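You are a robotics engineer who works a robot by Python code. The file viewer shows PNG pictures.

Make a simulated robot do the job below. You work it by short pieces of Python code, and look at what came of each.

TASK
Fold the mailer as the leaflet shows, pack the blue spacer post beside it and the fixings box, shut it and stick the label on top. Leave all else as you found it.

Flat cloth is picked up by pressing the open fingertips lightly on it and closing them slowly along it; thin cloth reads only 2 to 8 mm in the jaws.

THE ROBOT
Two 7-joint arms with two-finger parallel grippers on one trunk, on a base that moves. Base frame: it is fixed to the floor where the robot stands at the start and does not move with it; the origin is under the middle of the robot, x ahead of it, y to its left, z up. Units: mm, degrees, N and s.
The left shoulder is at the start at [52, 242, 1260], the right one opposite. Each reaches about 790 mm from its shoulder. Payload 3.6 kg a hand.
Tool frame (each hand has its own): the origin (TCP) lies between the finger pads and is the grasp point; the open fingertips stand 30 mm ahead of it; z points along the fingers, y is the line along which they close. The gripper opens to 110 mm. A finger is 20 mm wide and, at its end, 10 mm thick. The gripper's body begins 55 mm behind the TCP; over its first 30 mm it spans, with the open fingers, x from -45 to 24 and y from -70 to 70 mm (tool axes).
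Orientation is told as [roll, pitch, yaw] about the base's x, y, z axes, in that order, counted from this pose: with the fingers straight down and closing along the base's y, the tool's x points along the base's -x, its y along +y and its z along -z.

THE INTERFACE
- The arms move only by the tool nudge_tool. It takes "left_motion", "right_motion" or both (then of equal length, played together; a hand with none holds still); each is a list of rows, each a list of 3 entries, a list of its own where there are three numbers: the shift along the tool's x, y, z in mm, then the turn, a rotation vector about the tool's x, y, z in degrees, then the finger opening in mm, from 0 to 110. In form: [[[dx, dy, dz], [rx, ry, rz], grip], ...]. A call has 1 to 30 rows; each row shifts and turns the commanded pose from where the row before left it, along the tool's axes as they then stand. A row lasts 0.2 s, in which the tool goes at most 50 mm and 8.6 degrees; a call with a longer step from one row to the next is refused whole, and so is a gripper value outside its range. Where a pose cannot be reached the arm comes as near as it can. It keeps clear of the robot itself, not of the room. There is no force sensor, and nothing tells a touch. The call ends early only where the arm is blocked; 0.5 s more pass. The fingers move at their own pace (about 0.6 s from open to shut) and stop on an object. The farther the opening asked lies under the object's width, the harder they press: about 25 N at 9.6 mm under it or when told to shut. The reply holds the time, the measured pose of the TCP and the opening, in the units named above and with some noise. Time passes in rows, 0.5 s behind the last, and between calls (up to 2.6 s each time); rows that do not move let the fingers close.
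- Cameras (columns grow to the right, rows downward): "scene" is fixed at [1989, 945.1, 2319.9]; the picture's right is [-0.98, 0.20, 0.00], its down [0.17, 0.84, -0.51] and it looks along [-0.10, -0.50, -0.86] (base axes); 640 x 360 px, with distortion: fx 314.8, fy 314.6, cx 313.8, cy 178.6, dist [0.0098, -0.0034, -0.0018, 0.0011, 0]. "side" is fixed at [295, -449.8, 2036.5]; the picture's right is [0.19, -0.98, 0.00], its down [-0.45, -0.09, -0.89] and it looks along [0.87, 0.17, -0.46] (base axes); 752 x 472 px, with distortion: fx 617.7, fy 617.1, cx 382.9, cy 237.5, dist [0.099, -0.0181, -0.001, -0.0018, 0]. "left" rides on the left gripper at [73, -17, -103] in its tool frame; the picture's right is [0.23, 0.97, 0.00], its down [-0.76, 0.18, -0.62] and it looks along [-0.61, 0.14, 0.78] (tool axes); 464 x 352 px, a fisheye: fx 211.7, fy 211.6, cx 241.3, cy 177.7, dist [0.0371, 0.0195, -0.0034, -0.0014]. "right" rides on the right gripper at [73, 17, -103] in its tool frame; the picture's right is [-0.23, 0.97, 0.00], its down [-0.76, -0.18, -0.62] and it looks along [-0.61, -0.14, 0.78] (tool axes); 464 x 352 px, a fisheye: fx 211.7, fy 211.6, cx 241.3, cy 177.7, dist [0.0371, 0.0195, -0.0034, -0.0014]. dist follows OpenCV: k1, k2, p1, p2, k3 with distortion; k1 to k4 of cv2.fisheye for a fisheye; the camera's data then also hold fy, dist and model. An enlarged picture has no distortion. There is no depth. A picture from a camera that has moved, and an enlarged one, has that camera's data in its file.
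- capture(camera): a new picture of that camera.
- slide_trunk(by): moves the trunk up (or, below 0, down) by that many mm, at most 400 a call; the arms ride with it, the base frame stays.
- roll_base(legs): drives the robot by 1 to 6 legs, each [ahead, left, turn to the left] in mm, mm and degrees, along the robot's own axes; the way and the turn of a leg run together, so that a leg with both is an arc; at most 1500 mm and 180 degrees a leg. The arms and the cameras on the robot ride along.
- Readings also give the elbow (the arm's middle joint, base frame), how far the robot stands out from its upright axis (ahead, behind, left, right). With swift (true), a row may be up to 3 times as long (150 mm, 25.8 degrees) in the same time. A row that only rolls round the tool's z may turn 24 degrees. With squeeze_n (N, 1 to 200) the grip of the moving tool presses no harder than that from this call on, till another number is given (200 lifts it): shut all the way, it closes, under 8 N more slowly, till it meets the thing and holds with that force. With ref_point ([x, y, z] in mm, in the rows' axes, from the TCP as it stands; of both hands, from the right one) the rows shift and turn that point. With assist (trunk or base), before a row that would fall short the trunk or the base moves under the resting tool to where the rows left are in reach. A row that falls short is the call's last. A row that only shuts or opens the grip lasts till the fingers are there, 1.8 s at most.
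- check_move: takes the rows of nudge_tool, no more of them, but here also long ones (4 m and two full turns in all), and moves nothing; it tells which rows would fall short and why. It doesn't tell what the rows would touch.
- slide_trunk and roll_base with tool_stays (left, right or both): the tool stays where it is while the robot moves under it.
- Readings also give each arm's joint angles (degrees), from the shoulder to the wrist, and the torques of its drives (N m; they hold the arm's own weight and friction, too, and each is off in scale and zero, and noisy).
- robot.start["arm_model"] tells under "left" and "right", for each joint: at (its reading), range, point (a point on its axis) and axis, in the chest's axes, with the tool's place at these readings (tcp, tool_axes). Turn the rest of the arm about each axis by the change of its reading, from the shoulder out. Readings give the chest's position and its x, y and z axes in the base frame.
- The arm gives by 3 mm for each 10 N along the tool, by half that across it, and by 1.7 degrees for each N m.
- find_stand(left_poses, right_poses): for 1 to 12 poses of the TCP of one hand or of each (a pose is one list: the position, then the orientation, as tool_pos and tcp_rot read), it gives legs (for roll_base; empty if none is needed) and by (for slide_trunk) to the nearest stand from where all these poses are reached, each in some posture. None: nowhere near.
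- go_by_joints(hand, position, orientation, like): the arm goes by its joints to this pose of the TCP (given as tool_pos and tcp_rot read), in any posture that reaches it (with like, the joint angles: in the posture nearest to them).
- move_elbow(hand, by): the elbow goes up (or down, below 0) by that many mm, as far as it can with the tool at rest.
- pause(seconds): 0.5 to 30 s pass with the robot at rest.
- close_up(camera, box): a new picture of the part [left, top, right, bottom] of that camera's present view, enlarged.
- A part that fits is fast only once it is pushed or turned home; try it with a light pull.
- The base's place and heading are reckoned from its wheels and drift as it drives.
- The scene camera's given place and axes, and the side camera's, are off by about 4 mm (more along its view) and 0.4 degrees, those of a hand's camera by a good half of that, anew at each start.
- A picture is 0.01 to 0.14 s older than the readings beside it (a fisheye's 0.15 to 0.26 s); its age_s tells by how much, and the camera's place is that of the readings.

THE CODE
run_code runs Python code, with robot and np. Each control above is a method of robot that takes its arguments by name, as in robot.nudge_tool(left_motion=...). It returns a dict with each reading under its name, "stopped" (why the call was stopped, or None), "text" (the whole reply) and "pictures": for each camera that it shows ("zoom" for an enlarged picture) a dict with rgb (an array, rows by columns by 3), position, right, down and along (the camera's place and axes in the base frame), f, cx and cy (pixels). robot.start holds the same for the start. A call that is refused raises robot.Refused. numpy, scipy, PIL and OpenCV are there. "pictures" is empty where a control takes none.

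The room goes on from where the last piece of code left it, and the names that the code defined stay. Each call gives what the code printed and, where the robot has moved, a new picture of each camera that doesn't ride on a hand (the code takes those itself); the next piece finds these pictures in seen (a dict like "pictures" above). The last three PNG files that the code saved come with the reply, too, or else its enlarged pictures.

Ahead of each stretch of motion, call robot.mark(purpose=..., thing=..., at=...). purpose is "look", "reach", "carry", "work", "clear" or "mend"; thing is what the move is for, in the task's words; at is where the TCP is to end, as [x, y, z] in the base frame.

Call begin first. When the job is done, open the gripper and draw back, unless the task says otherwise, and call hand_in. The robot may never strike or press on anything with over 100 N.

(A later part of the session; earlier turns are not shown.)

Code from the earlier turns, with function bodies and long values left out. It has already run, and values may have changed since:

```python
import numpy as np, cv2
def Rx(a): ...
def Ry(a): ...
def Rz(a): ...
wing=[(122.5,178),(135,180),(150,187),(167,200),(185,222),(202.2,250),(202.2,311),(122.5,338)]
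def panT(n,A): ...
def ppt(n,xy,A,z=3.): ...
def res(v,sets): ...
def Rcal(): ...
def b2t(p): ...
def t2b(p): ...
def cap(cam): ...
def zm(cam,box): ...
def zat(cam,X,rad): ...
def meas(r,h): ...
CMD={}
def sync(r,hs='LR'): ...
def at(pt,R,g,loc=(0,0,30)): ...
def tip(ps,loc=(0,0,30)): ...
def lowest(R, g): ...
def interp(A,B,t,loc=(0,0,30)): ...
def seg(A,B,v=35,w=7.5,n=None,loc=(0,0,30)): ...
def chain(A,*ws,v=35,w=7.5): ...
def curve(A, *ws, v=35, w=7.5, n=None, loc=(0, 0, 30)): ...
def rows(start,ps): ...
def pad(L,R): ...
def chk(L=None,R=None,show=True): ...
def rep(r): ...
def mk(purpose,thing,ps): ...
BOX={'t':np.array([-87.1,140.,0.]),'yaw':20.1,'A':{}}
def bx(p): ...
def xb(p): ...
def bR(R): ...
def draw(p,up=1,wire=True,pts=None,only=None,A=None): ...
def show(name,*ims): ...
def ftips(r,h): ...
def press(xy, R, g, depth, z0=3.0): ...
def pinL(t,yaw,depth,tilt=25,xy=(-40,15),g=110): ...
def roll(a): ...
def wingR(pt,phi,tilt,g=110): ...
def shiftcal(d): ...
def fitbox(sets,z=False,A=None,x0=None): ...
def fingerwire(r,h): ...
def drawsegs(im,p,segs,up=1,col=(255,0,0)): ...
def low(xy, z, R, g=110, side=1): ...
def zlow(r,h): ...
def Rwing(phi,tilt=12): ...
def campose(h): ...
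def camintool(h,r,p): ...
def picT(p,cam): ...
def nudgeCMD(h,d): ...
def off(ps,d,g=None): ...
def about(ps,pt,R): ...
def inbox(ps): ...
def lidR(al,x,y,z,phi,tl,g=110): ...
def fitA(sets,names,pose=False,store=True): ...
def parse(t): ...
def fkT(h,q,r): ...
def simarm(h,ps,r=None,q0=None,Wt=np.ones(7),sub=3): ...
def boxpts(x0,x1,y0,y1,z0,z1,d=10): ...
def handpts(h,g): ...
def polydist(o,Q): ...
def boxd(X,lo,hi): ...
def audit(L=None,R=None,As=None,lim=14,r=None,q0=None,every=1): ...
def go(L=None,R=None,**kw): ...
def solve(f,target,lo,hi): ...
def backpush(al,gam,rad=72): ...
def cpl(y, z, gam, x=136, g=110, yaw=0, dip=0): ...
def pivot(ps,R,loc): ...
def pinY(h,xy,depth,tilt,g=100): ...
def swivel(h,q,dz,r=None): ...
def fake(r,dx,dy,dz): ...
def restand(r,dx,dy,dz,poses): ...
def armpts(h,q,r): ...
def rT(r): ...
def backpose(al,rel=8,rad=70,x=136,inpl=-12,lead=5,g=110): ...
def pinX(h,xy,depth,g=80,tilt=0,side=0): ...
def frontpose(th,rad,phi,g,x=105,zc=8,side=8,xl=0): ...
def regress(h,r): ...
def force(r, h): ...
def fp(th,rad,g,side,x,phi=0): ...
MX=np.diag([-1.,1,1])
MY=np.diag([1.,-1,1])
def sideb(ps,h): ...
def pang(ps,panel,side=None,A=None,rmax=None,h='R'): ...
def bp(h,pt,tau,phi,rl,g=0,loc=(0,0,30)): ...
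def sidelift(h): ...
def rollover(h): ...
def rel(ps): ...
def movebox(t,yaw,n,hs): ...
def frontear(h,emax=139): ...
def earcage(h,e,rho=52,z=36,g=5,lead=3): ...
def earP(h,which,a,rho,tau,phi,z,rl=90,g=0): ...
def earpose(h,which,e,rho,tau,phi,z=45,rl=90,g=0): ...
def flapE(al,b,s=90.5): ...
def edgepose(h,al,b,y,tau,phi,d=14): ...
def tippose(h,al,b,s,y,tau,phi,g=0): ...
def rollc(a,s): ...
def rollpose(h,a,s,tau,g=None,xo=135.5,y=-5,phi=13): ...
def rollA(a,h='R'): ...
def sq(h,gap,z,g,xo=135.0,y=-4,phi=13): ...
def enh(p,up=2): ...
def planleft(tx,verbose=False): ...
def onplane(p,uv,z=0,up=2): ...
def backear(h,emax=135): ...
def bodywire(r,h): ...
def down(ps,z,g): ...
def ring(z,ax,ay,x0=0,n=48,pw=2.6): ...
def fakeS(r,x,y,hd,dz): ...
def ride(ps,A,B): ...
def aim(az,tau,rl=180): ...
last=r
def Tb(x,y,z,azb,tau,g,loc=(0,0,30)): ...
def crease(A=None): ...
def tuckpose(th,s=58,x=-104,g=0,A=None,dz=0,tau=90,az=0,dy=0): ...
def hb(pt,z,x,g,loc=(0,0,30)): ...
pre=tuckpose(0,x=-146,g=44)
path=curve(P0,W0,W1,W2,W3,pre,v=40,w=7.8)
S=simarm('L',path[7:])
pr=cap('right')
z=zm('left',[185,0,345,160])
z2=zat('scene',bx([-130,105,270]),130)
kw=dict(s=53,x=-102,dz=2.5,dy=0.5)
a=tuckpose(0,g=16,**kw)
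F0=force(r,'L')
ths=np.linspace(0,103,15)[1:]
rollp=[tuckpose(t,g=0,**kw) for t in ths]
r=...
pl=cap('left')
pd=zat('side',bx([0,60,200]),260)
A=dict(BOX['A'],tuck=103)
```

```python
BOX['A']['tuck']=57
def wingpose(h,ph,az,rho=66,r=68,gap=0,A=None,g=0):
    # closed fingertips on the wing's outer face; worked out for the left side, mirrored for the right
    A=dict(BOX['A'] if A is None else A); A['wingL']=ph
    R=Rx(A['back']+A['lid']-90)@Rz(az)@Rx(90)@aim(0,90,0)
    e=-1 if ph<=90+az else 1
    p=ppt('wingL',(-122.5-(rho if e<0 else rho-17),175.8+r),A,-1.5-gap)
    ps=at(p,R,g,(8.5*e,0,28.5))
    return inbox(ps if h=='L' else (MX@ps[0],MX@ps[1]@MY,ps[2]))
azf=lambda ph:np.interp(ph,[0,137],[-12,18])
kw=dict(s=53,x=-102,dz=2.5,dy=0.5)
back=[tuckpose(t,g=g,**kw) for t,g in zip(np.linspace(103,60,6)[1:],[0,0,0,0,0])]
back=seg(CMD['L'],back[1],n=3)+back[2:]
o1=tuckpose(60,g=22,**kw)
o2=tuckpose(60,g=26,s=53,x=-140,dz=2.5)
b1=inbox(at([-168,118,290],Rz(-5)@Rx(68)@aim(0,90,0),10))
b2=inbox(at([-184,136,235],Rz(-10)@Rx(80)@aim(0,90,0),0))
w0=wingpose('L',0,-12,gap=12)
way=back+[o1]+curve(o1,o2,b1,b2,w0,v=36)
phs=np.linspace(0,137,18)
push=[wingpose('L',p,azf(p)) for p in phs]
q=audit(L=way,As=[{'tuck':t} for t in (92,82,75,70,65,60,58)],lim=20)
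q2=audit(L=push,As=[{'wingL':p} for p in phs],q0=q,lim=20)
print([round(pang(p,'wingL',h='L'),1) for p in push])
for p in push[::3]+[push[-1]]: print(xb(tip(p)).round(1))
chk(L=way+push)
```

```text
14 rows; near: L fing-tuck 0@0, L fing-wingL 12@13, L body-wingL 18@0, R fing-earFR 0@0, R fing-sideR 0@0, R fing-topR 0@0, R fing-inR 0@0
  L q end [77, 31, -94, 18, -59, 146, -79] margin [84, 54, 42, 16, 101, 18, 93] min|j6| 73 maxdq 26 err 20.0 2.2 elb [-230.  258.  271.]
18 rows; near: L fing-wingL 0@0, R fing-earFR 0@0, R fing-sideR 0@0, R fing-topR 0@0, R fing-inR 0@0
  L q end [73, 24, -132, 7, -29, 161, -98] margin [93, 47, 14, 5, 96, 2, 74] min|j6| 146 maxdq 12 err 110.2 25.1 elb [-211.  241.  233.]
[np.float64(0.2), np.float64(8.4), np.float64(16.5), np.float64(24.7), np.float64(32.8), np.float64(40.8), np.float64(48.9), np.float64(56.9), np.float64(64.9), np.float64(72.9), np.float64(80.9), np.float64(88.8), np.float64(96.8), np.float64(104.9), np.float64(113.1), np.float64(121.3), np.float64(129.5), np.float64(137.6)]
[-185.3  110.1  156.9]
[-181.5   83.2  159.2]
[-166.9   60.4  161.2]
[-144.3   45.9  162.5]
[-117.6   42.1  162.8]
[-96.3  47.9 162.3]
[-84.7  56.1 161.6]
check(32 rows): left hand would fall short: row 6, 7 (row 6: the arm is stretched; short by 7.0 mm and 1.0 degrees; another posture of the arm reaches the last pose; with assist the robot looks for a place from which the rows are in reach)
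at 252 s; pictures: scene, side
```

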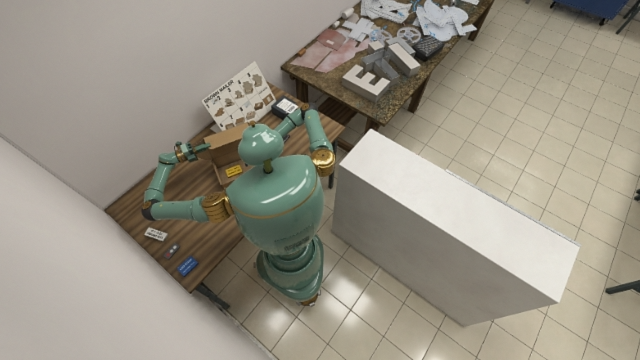

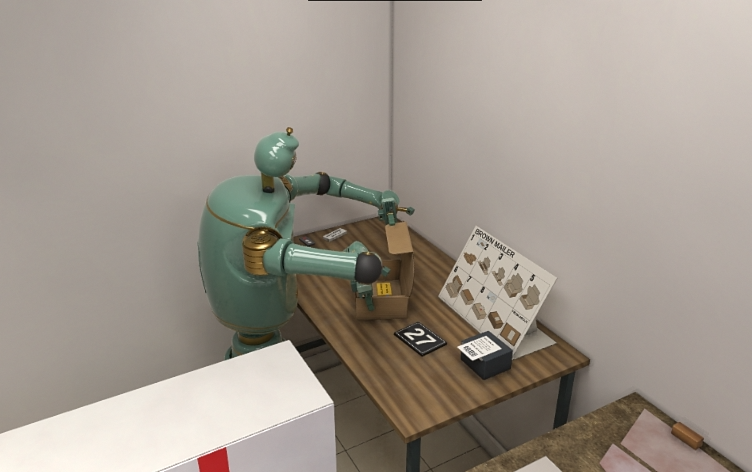

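```python
def wingpose(h,ph,az,rho=66,r=72,gap=0,A=None,g=0,pit=18):
    A=dict(BOX['A'] if A is None else A); A['wingL']=ph
    R=Rx(A['back']+A['lid']-90)@Rz(az)@Ry(pit)@Rx(90)@aim(0,90,0)
    e=-1 if ph<=90+az else 1
    p=ppt('wingL',(-122.5-(rho if e<0 else rho-17),175.8+r),A,-1.5-gap)
    ps=at(p,R,g,(8.5*e,8.5,28.5))
    return inbox(ps if h=='L' else (MX@ps[0],MX@ps[1]@MY,ps[2]))
azf=lambda ph:np.interp(ph,[0,137],[4,20])
back=[tuckpose(t,g=0,**kw) for t in np.linspace(103,60,7)[1:]]
o1=tuckpose(60,g=22,**kw)
o2=tuckpose(60,g=26,s=53,x=-138,dz=2.5)
b1=inbox(at([-164,116,290],Rz(4)@Ry(6)@Rx(66)@aim(0,90,0),10))
b2=inbox(at([-184,136,236],Rz(6)@Ry(14)@Rx(78)@aim(0,90,0),0))
w0=wingpose('L',0,4,gap=16)
way=back+[o1]+curve(o1,o2,b1,b2,w0,v=34)
phs=np.linspace(0,137,18)
push=[wingpose('L',p,azf(p)) for p in phs]
q=audit(L=way,As=[{'tuck':t} for t in (96,89,82,74,67,60,58)],lim=20)
q2=audit(L=push,As=[{'wingL':p} for p in phs],q0=q,lim=20)
print([round(float(pang(p,'wingL',h='L')),1) for p in push])
for p in push[::3]+[push[-1]]: print(xb(tip(p)).round(1))
print(min(s[1][0] for s in simarm('L',way+push)))
c=chk(L=way+push)
```

```text
15 rows; near: L fing-tuck 0@2, L fing-wingL 15@14, R fing-earFR 0@0, R fing-sideR 0@0, R fing-topR 0@0, R fing-inR 0@0
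  L q end [78, 50, -82, 54, -51, 96, -37] margin [85, 73, 65, 52, 113, 68, 135] min|j6| 73 maxdq 7 err 0.0 0.0 elb [-330.  249.  300.]
18 rows; near: L fing-wingL 0@0, R fing-earFR 0@0, R fing-sideR 0@0, R fing-topR 0@0, R fing-inR 0@0
  L q end [70, 67, -81, 107, -40, 35, 1] margin [94, 76, 66, 37, 114, 72, 138] min|j6| 34 maxdq 4 err 0.0 0.0 elb [-415.  205.  311.]
[0.6, 8.1, 16.4, 24.6, 32.8, 41.0, 49.1, 57.2, 65.3, 73.3, 81.3, 89.3, 97.2, 105.1, 113.5, 121.7, 129.9, 138.0]
[-190.3  110.1  152.3]
[-186.1   82.8  154.7]
[-171.2   59.7  156.7]
[-148.2   44.9  158. ]
[-121.2   40.9  158.4]
[-98.4  46.9 157.8]
[-86.9  54.9 157.1]
-430.02373833851055
check(33 rows): every row is in reach
at 252 s; pictures: scene, side
```

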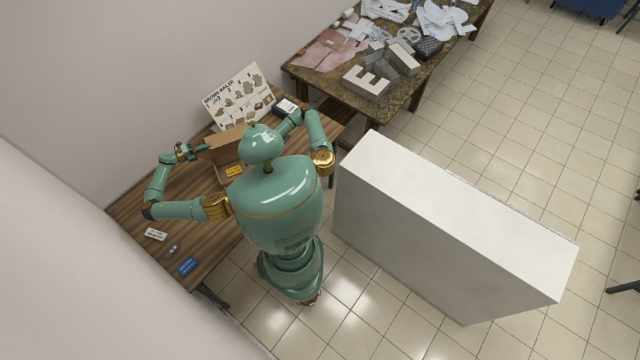

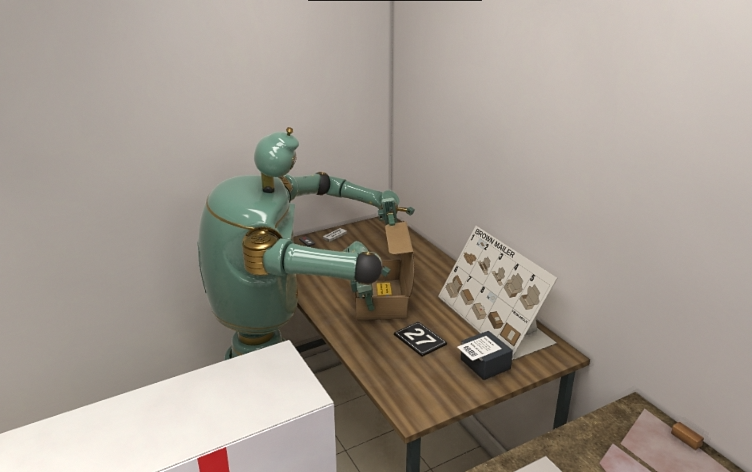

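```python
mk('clear','mailer tuck flap',o1); r=go(L=way[:7],quiet=True)
mk('reach','mailer left wing',w0); r=go(L=way[7:])
pl=cap('left'); pd=zat('side',bx([0,60,200]),260)
show('a.png',draw(pl,1.8,only=['lid','tuck','wingL','back']),draw(pd,1.3,only=['lid','tuck','wingL','wingR','back']))
```

```text
L tip [-26.1 418.9 148.1] err [ 0.2  0.9 -2.8] rot [-0.1 -0.   0.3] w 0.0 elb [-328.  250.  296.] q [77, 50, -80, 54, -53, 95, -36]
R tip [187.2 130.7  47. ] err [-0.2  0.3 -0.1] rot [0.  0.1 0. ] w 9.0 elb [414. -14. 366.] q [99, 20, -113, 118, -140, 87, 79]
at 255 s; pictures: scene, side, a.png
```

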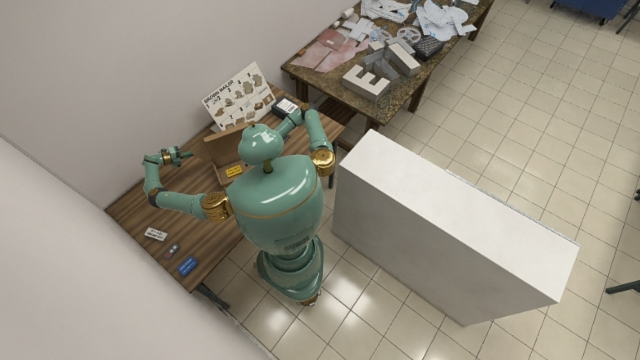

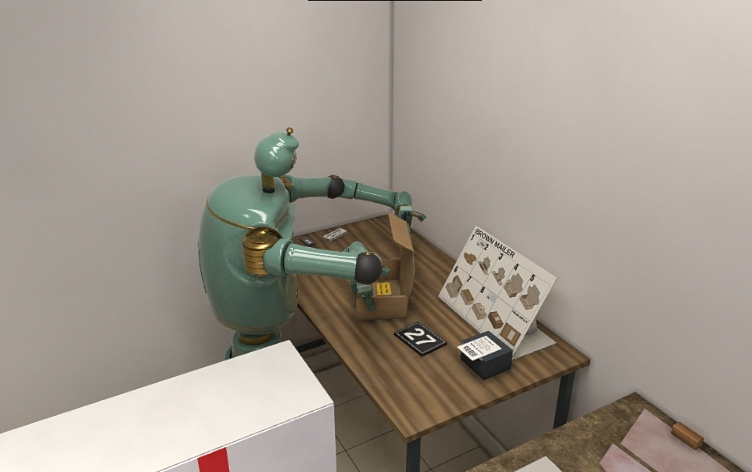

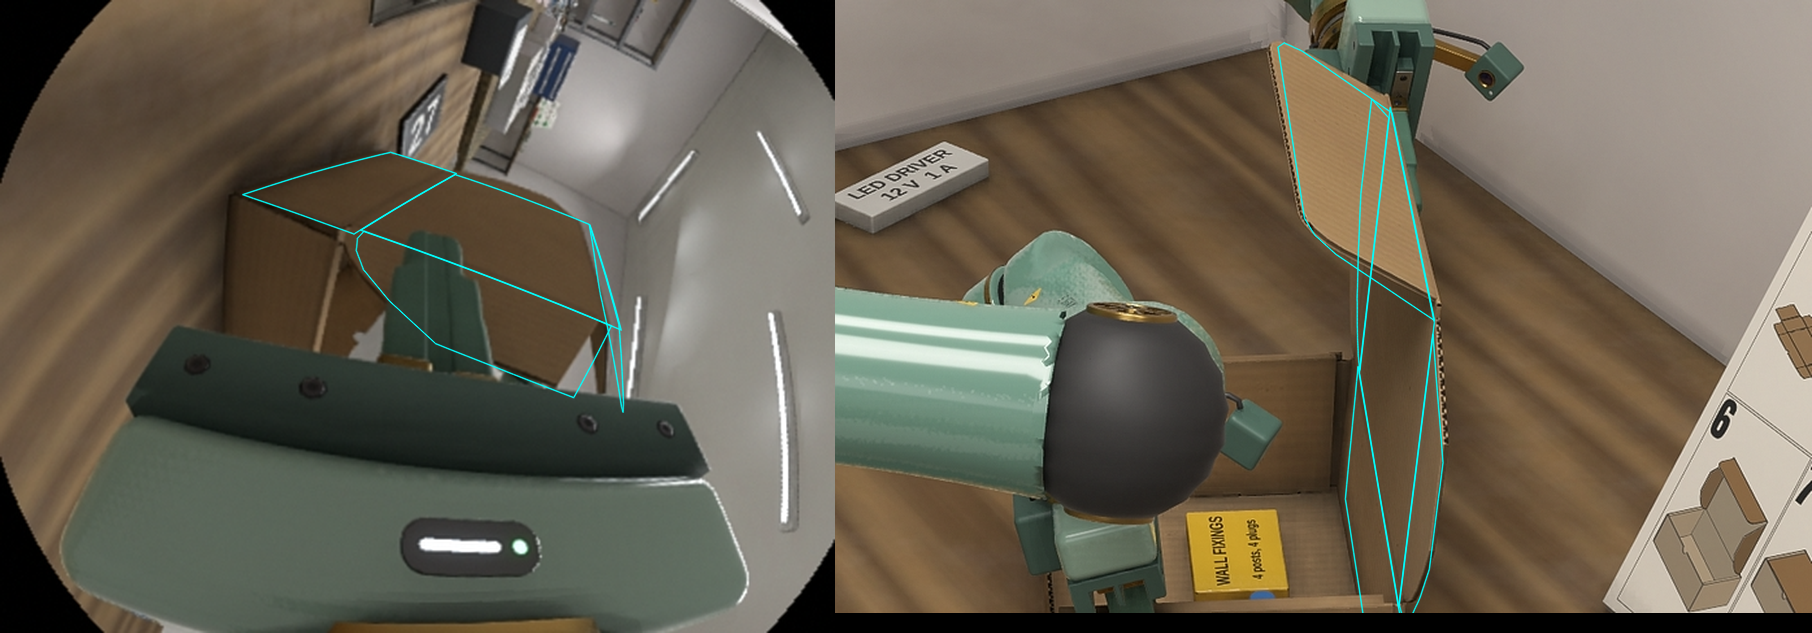

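```python
BOX['A']['tuck']=61
pl=cap('left'); pd=zat('side',bx([0,60,200]),260)
show('a.png',draw(pl,1.8,only=['lid','tuck','wingL','back']),draw(pd,1.3,only=['lid','tuck','wingL','wingR','back']))
```

```text
at 255 s; pictures: a.png
```

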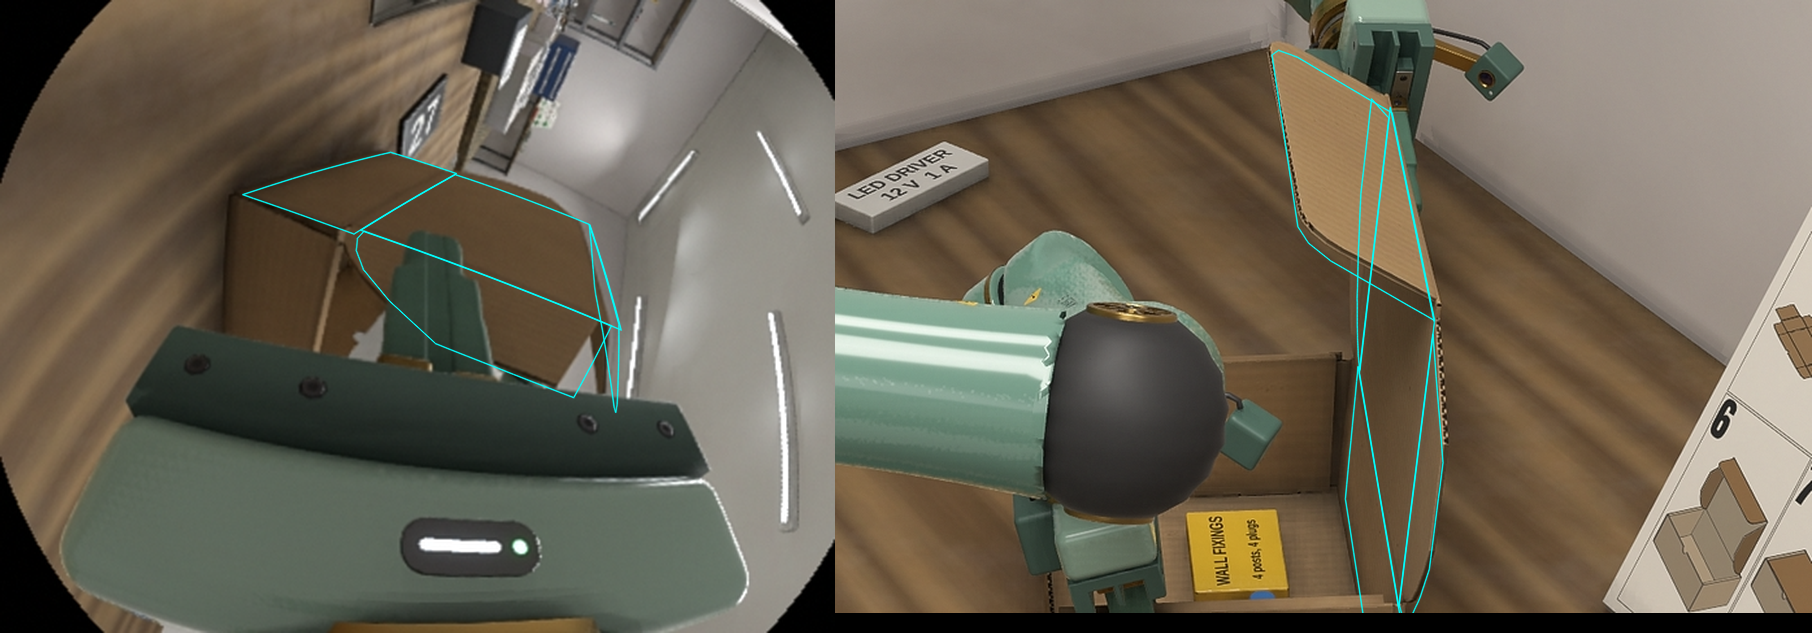

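```python
mk('work','mailer left wing',push[-1]); r=go(L=push)
print(force(r,'L'))
A=dict(BOX['A'],wingL=138)
pl=cap('left'); pr=cap('right'); pd=zat('side',bx([0,60,200]),260); pc=zat('scene',bx([-80,60,180]),200)
show('a.png',draw(pl,1.8,only=['lid','tuck','wingL','back'],A=A),draw(pd,1.3,only=['lid','tuck','wingL','wingR','back'],A=A))
show('b.png',draw(pc,1.5,only=['lid','tuck','wingL','back'],A=A,pts=np.array(ftips(r,'L'))),draw(pr,1.6,only=['lid','wingL','back','inL'],A=A))
```

```text
L tip [ 25.1 315.2 158.5] err [-9.2  6.8  1.7] rot [0.7 0.5 0.2] w 0.0 elb [-422.  201.  311.] q [70, 68, -80, 106, -41, 36, 1]
R tip [191.1 126.3  44.4] err [ 3.8 -4.2 -2.7] rot [0.2 0.3 0.6] w 10.4 elb [423. -21. 362.] q [99, 21, -114, 119, -141, 86, 79]
[ 21.  -21.2  -6.4]
at 259 s; pictures: scene, side, a.png, b.png
```

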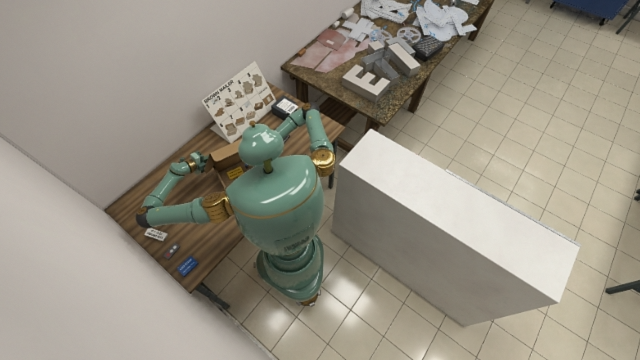

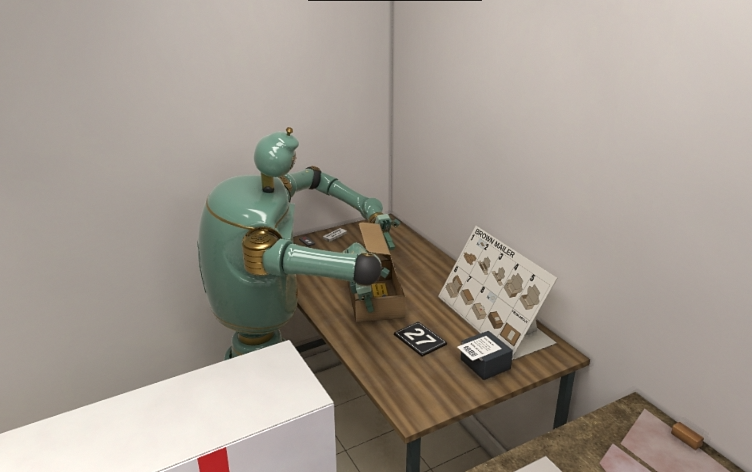

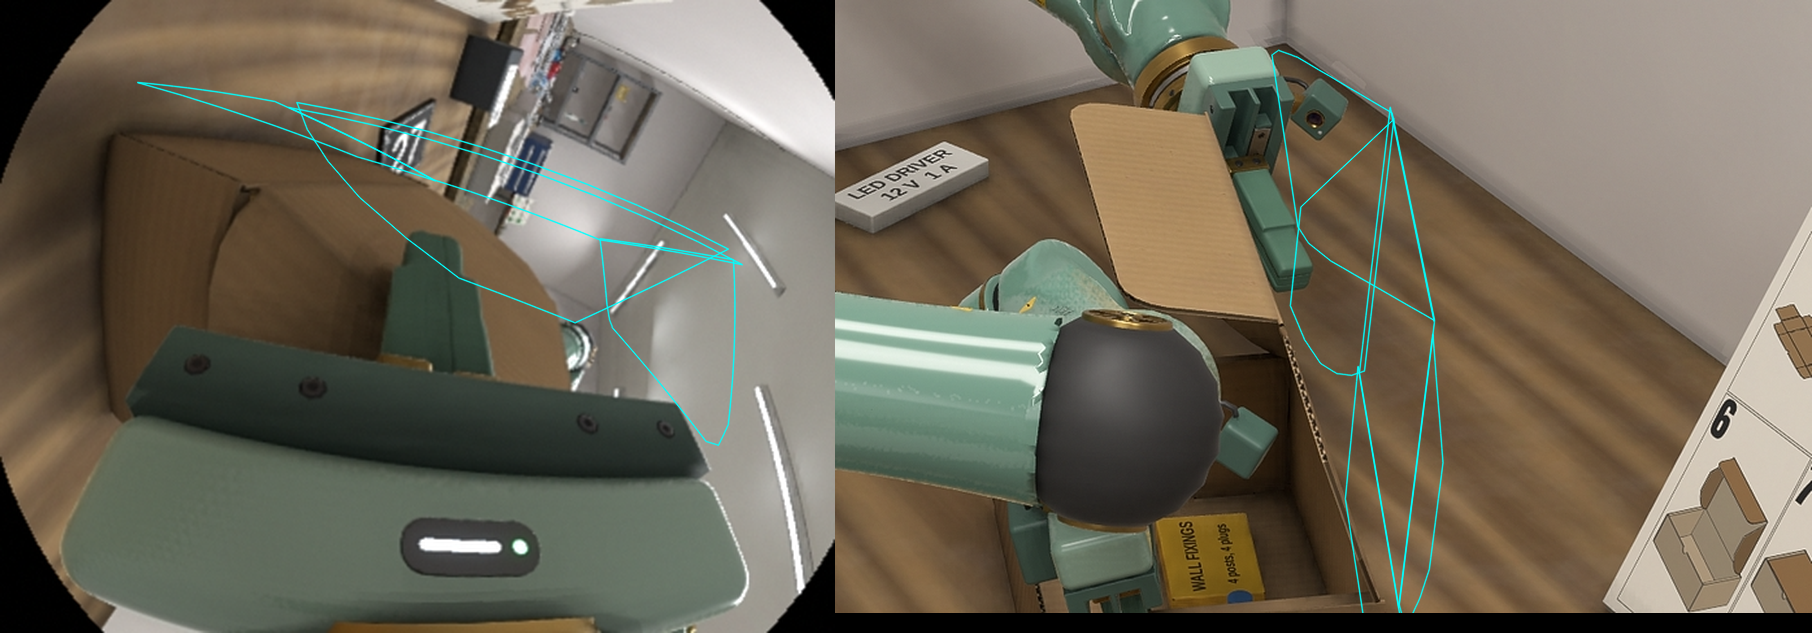

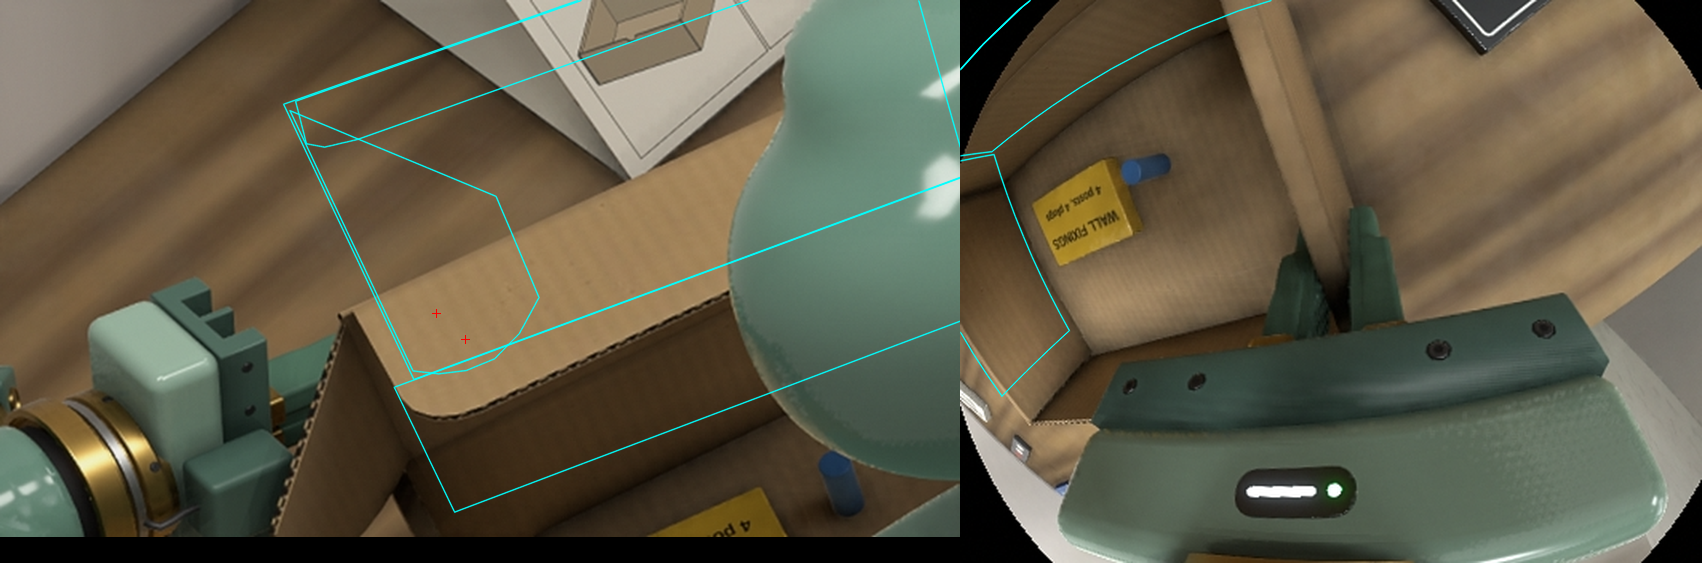

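```python
z=zm('left',[40,50,260,240]); z2=zat('side',bx([0,40,150]),200); z3=zat('scene',bx([-130,30,120]),130)
show('a.png',enh(z,2) if False else draw(z,2,wire=False)); show('b.png',draw(z2,1.2,wire=False),draw(z3,1.4,wire=False))
from scipy.optimize import minimize
WO=np.array([(x-122.5,y-175.8) for x,y in wing])
def rhomax(r): return np.interp(r,[2.2,4.2,11.2,24.2,46.2,74.2,135.2,162.2],[0,12.5,27.5,44.5,62.5,79.7,79.7,0])
HY,HZ=93.2,90.1
def wframe(ps,la,ph,anc):
    # wing frame (origin on lid hinge at left wing hinge): e_rho, e_r, outward normal
    t=np.radians(la-4); p=np.radians(ph)
    er=np.array([0,-np.sin(t),np.cos(t)]); f=np.array([0,-np.cos(t),-np.sin(t)]); ex=np.array([-1.,0,0])
    eo=ex*np.cos(p)+f*np.sin(p); n=ex*np.sin(p)-f*np.cos(p)
    c,s=np.cos(np.radians(ps)),np.sin(np.radians(ps)); Z=np.array([[c,-s,0],[s,c,0],[0,0,1.]])
    o=np.array([-122.5,HY,HZ])
    return Z@(o-anc)+anc,Z@np.stack([eo,er,n],1)
def wsim(P,mu,Mw=214.,Ml=327.,ph0=0.,la0=0.,My=800.,anc=np.array([130.,-46,0]),sb=44.):
    d=np.pi/180; x=np.array([0.,la0,ph0]); rest=x.copy(); K=np.array([My/1.5,Ml/sb,Mw/sb]); Y=np.array([My,Ml,Mw]); a=None; N=0; out=[]
    hub=lambda u,k,y:np.where(k*np.abs(u)<y,.5*k*u*u,y*np.abs(u)-.5*y*y/k)
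    for p in P:
        def loc(x):
            o,R=wframe(*x,anc); return (p-o)@R
        if a is None: a=loc(x)[:2]
        for it in range(3):
            def E(x):
                l=loc(x); pen=max(0,1.5-l[2]); s=np.sqrt(((l[:2]-a)**2).sum()+1e-9)
                return d*hub(x-rest,K,Y).sum()+.5*3*pen**2+float(hub(s,3.,mu*N+1e-9))
            x=minimize(E,x,method='BFGS',options={'gtol':1e-4}).x
            l=loc(x); N=3*max(0,1.5-l[2])
        s=np.linalg.norm(l[:2]-a); m=mu*N/3
        if s>m: a=l[:2]-(l[:2]-a)/s*m
        u=x-rest; rest=rest+np.sign(u)*np.maximum(np.abs(u)-Y/K,0)
        t=np.radians(x[1]-4); rr=np.linspace(3,80,60); re=np.interp(rr,WO[:6,0],WO[:6,1]); xx=rr*np.cos(np.radians(x[2]))
        zz=HZ+re*np.cos(t)-rr*np.sin(np.radians(x[2]))*np.sin(t); mm=(xx>2)&(xx<15)
        out.append([*x,l[0],l[1],N,(zz[mm].min()-91.5) if mm.any() else 9,rhomax(l[1])-l[0]])
    return np.array(out)
def dens(P,k=3):
    P=np.array(P); s=np.arange(len(P)); t=np.linspace(0,len(P)-1,k*(len(P)-1)+1)
    return np.stack([np.interp(t,s,P[:,i]) for i in range(3)],1)
Pold=dens([xb(tip(p,(-8.5,8.5,28.5)))+[0,0,3] for p in [w0]+push])
np.set_printoptions(linewidth=150)
for mu in (0.2,0.4,0.6,1.0):
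    o=wsim(Pold,mu); print('mu',mu); print(o[6::6].round(1))
```

```text
mu 0.2
[[  0.1   2.1   2.8  65.5  75.2   0.2   1.3  14.2]
 [  0.4   8.2  10.5  61.4  77.8   0.8   1.2  18.3]
 [  0.7  15.4  16.9  53.   82.7   1.6   1.1  26.7]
 [  0.9  24.4  18.8  39.4  89.2   2.3   0.8  40.3]
 [  1.   33.8  12.5  21.5  94.7   2.8   0.6  58.2]
 [  1.1  38.4   1.8   3.   97.2   3.    0.8  76.7]
 [  1.   36.7  -8.9 -15.5  96.7   2.8   1.1  95.2]
 [  0.9  31.4 -15.2 -30.2  93.8   2.4   1.3 109.9]
 [  0.8  24.4 -17.6 -42.6  89.    2.    1.4 122.3]]
mu 0.4
[[  0.1   2.1   2.9  65.5  75.2   0.2   1.3  14.2]
 [  0.4   8.1  10.9  61.5  77.8   0.9   1.2  18.2]
 [  0.6  14.8  18.   53.5  82.6   1.6   1.1  26.2]
 [  0.8  23.7  20.7  40.   89.1   2.5   0.8  39.7]
 [  1.   33.7  13.3  21.7  94.8   3.    0.6  58. ]
 [  1.   38.6   1.8   3.1  97.4   3.    0.8  76.6]
 [  0.9  37.   -8.7 -15.4  96.9   2.7   1.1  95.1]
 [  0.8  31.9 -14.6 -29.9  94.    2.3   1.3 109.6]
 [  0.7  25.  -16.8 -42.3  89.2   1.9   1.4 122. ]]
mu 0.6
[[  0.1   2.1   2.9  65.5  75.2   0.2   1.3  14.2]
 [  0.3   7.9  11.3  61.7  77.7   0.9   1.2  18. ]
 [  0.5  13.9  19.6  54.1  82.4   1.8   1.1  25.6]
 [  0.7  22.1  24.3  41.3  88.9   2.9   0.8  38.4]
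 [  0.9  33.6  14.4  21.9  95.    3.2   0.6  57.8]
 [  0.9  38.7   1.8   3.2  97.6   3.    0.7  76.5]
 [  0.8  37.2  -8.5 -15.2  97.1   2.6   1.1  94.9]
 [  0.7  32.3 -14.1 -29.7  94.2   2.3   1.3 109.4]
 [  0.6  25.5 -16.2 -42.   89.4   1.9   1.4 121.7]]
mu 1.0
[[  0.1   2.1   3.   65.6  75.2   0.2   1.3  14.1]
 [  0.3   7.3  12.3  62.1  77.6   1.    1.2  17.6]
 [  0.3   8.7  27.3  57.9  80.6   2.3   1.2  21.8]
 [  0.2   5.8  48.5  58.   80.7   3.7   1.4  21.7]
 [  0.2   4.5  67.7  58.4  80.6   3.7   1.7  21.3]
 [  0.1   4.1  86.   58.8  80.6   3.6  11.   20.9]
 [  0.    4.3 103.9  59.2  80.6   3.6   9.   20.5]
 [ -0.2   4.8 117.8  59.7  80.6   3.6   9.   20. ]
 [ -0.7   5.2 130.2  60.   80.2   3.5   9.   19.7]]
at 259 s; pictures: a.png, b.png
```

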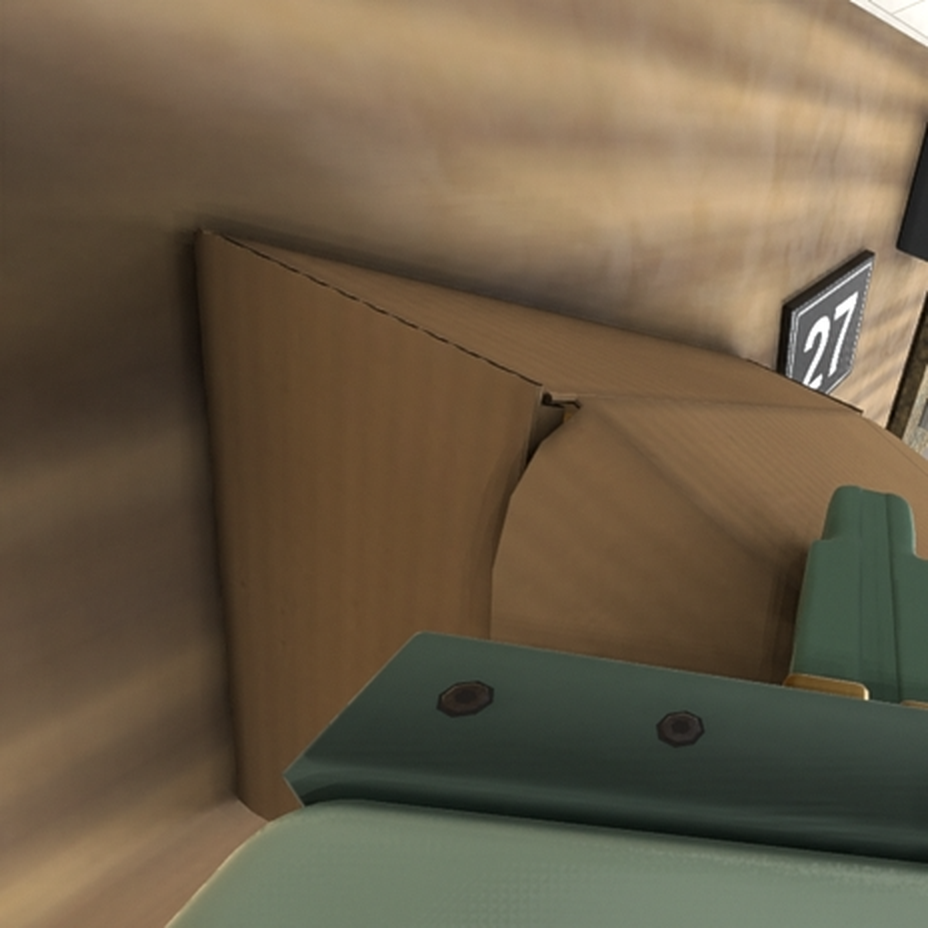

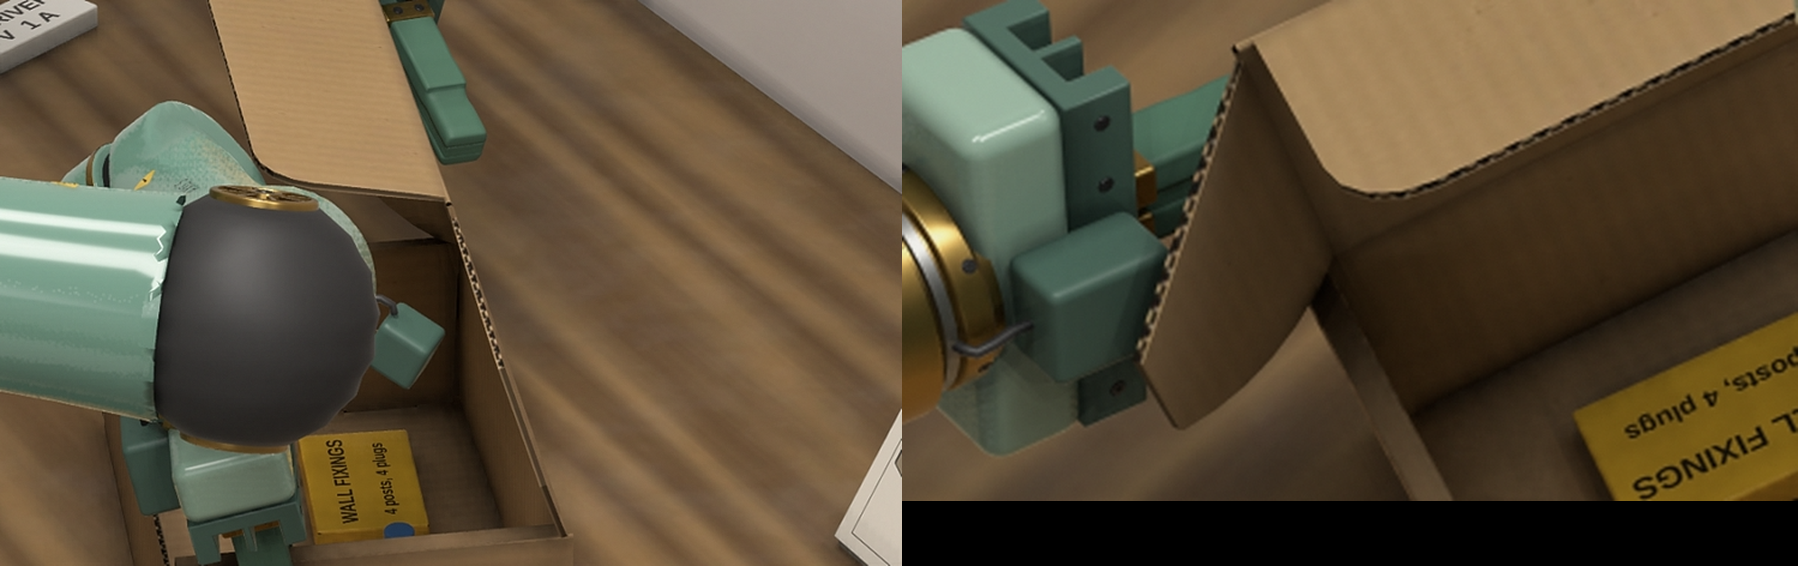

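```python
def plan(rho,r,f,phe=137,ph0=0,n=18,fb=None):
    P=[];L=[]
    for ph in np.linspace(ph0,phe,n):
        M=214*min(1,(ph-ph0)/44); la=M*np.cos(np.radians(ph))*r/rho/327*44
        la*= f if la>0 else (f if fb is None else fb)
        o,R=wframe(0,la,ph,np.zeros(3)); P.append(o+R@np.array([rho,r,1.5])); L.append(la)
    return np.array(P),np.array(L)
import time; t0=time.time()
def summ(o):
    m=(o[:,2]>45)&(o[:,2]<95)
    return 'la %.0f/%.0f psi %.1f/%.1f ph %.0f rho %.0f-%.0f r %.0f-%.0f clr %.1f edge %.0f'%(o[:,1].max(),o[:,1].min(),o[:,0].max(),o[:,0].min(),o[:,2].max(),o[:,3].min(),o[:,3].max(),o[:,4].min(),o[:,4].max(),o[:,6].min(),o[:,7].min())
for rho,r,f in [(50,42,1.0),(50,42,.6),(60,56,1.),(42,32,1.)]:
    P,L=plan(rho,r,f,n=35,fb=0.3)
    for mu,Mw,dy in [(0.3,214,0),(0.7,214,0),(0.3,280,4),(1,214,-4)]:
        print(rho,r,f,'|',mu,Mw,dy,summ(wsim(P+[0,dy,0],mu,Mw=Mw)))
print(time.time()-t0)
```

```text
50 42 1.0 | 0.3 214 0 la 17/-6 psi 0.7/-1.5 ph 129 rho 47-53 r 41-43 clr 0.8 edge 5
50 42 1.0 | 0.7 214 0 la 17/-4 psi 0.4/-1.3 ph 130 rho 49-51 r 41-43 clr 0.8 edge 8
50 42 1.0 | 0.3 280 4 la 18/-4 psi 1.0/-4.3 ph 120 rho 43-54 r 40-44 clr 0.8 edge 4
50 42 1.0 | 1 214 -4 la 17/-2 psi 0.7/-1.0 ph 130 rho 50-53 r 42-43 clr 0.8 edge 7
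50 42 0.6 | 0.3 214 0 la 13/-6 psi 0.8/-1.5 ph 129 rho 45-53 r 41-45 clr 1.0 edge 5
50 42 0.6 | 0.7 214 0 la 11/-3 psi 0.3/-1.3 ph 131 rho 48-51 r 42-43 clr 1.0 edge 9
50 42 0.6 | 0.3 280 4 la 33/0 psi 6.3/0.0 ph 28 rho -47-50 r 42-50 clr 0.1 edge 9
50 42 0.6 | 1 214 -4 la 11/-2 psi 0.7/-1.0 ph 130 rho 49-53 r 42-43 clr 1.0 edge 7
60 56 1.0 | 0.3 214 0 la 19/-8 psi 0.7/-1.2 ph 131 rho 58-63 r 54-57 clr 0.6 edge 4
60 56 1.0 | 0.7 214 0 la 19/-5 psi 0.4/-1.1 ph 133 rho 59-61 r 55-56 clr 0.5 edge 8
60 56 1.0 | 0.3 280 4 la 20/-8 psi 0.9/-2.4 ph 128 rho 54-62 r 53-58 clr 0.6 edge 5
60 56 1.0 | 1 214 -4 la 19/-3 psi 0.7/-0.9 ph 132 rho 60-62 r 56-57 clr 0.4 edge 7
42 32 1.0 | 0.3 214 0 la 15/-3 psi 0.8/-2.6 ph 123 rho 39-46 r 31-34 clr 0.9 edge 5
42 32 1.0 | 0.7 214 0 la 15/-3 psi 0.4/-1.4 ph 128 rho 41-44 r 31-33 clr 0.8 edge 8
42 32 1.0 | 0.3 280 4 la 19/0 psi 6.9/0.0 ph 40 rho -42-42 r 28-37 clr 0.6 edge 9
42 32 1.0 | 1 214 -4 la 15/-1 psi 0.8/-1.1 ph 127 rho 41-45 r 32-33 clr 0.8 edge 6
9.39039397239685
at 259 s; pictures: none, as the robot has not moved
```

```python
w0=wingpose('L',0,4,rho=64,r=58,gap=8,pit=14)
m1=inbox(at([-122,72,158],Rz(16)@Ry(18)@Rx(85)@aim(0,90,0),0))
back=curve(CMD['L'],m1,w0,v=18)
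print(len(back),xb(tip(w0)))
mk('mend','mailer left wing',w0); r=go(L=back)
print(force(r,'L'),force(r,'R'))
pl=cap('left'); pr=cap('right'); pd=zat('side',bx([0,60,200]),260); pc=zat('scene',bx([-80,40,140]),200)
show('a.png',draw(pl,1.8,only=['lid','tuck','wingL','back','sideL']),draw(pd,1.3,only=['lid','tuck','wingL','wingR','back']))
show('b.png',draw(pc,1.5,only=['lid','tuck','wingL','back','topL'],pts=np.array(ftips(r,'L'))),draw(pr,1.6,only=['lid','wingL','back','inL','topR','front']))
```

```text
8 [-187.7  116.9  137.6]
L tip [-26.3 408.1 134.1] err [ 1.8 -0.5 -3.4] rot [-0.   0.2  0.2] w 0.0 elb [-332.  243.  282.] q [72, 50, -79, 54, -49, 95, -40]
R tip [187.6 130.   46.2] err [ 0.2 -0.4 -0.8] rot [-0.   0.2  0.2] w 8.9 elb [416. -14. 366.] q [99, 20, -113, 118, -140, 87, 79]
[-1.8 -0.7 -0.4] [-1.1  2.4 -1.6]
at 261 s; pictures: scene, side, a.png, b.png
```

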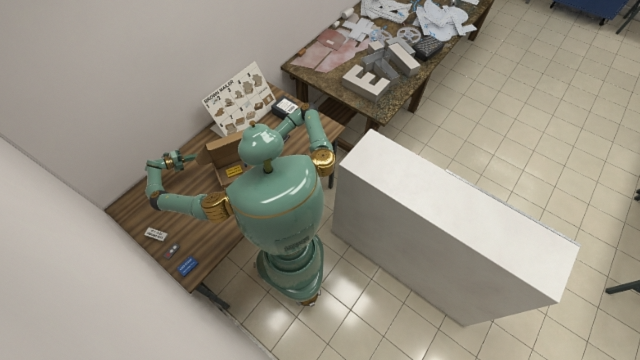

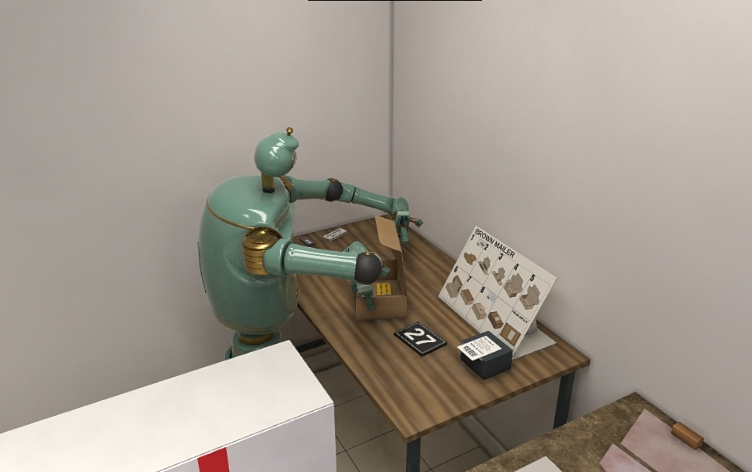

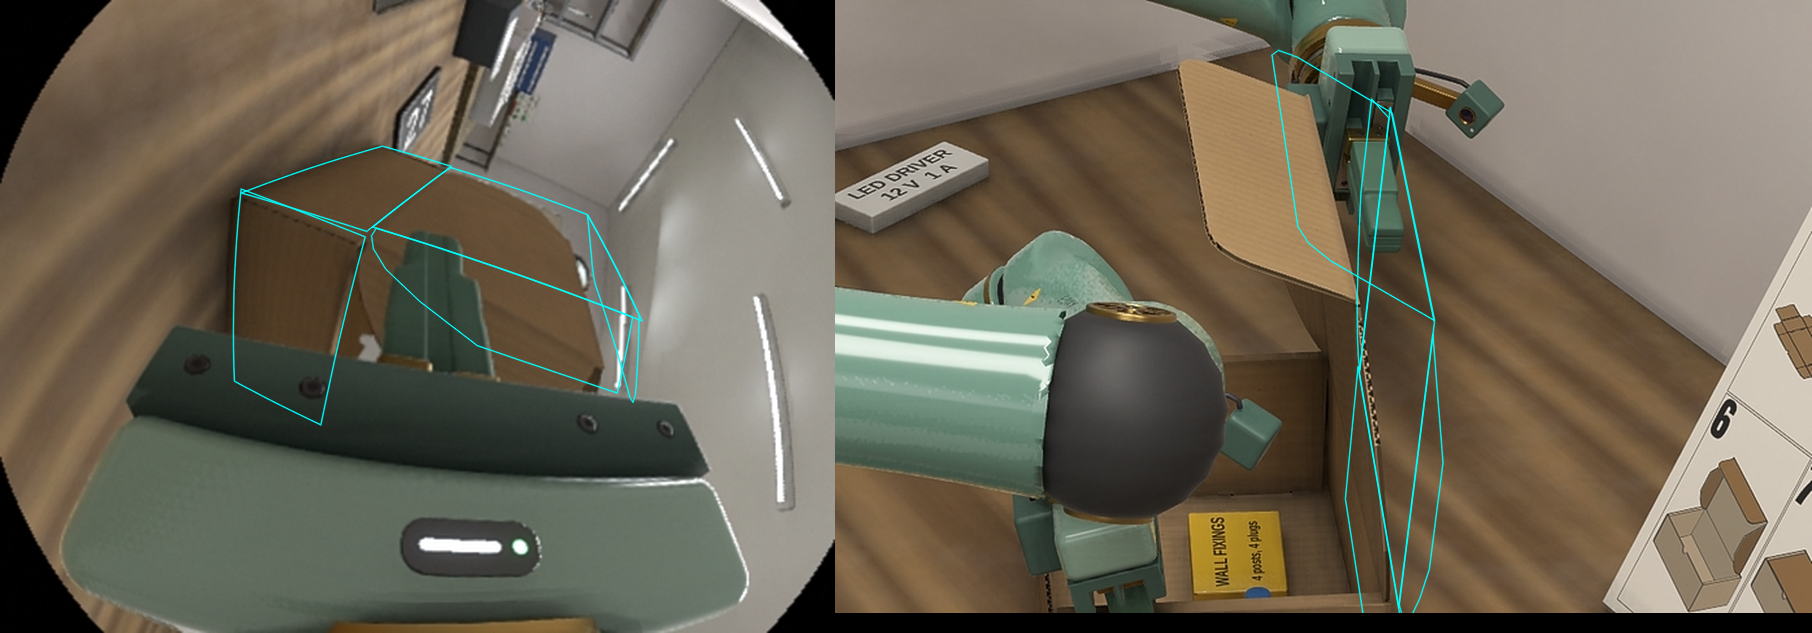

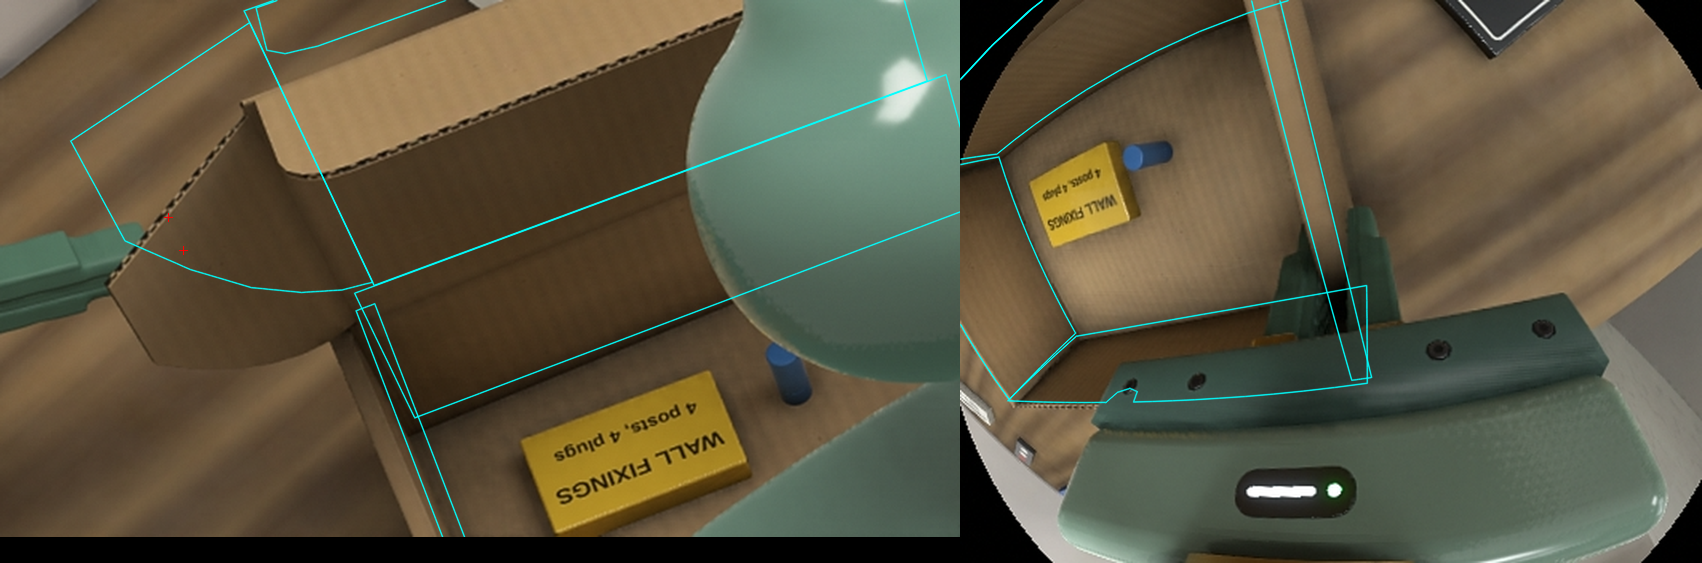

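```python
pd=zat('side',bx([0,40,170]),270); pc=zat('scene',bx([-80,40,170]),190); pl=zm('left',[105,50,375,255]); pl0=cap('left')
show('a.png',draw(pd,2,wire=False)); show('b.png',draw(pc,2,wire=False)); show('c.png',draw(pl,3,wire=False))
import dis
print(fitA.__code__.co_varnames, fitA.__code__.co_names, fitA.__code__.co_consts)
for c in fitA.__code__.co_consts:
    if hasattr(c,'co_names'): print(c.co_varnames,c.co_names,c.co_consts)
```

```text
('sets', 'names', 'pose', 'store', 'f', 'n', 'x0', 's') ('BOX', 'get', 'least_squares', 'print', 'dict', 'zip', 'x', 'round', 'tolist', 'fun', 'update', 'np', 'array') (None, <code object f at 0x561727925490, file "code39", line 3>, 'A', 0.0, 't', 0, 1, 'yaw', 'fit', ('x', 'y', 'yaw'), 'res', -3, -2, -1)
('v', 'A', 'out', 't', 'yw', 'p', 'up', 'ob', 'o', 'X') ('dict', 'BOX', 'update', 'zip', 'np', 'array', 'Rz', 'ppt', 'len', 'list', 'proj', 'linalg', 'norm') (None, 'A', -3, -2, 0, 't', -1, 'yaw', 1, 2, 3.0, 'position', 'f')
at 261 s; pictures: a.png, b.png, c.png
```

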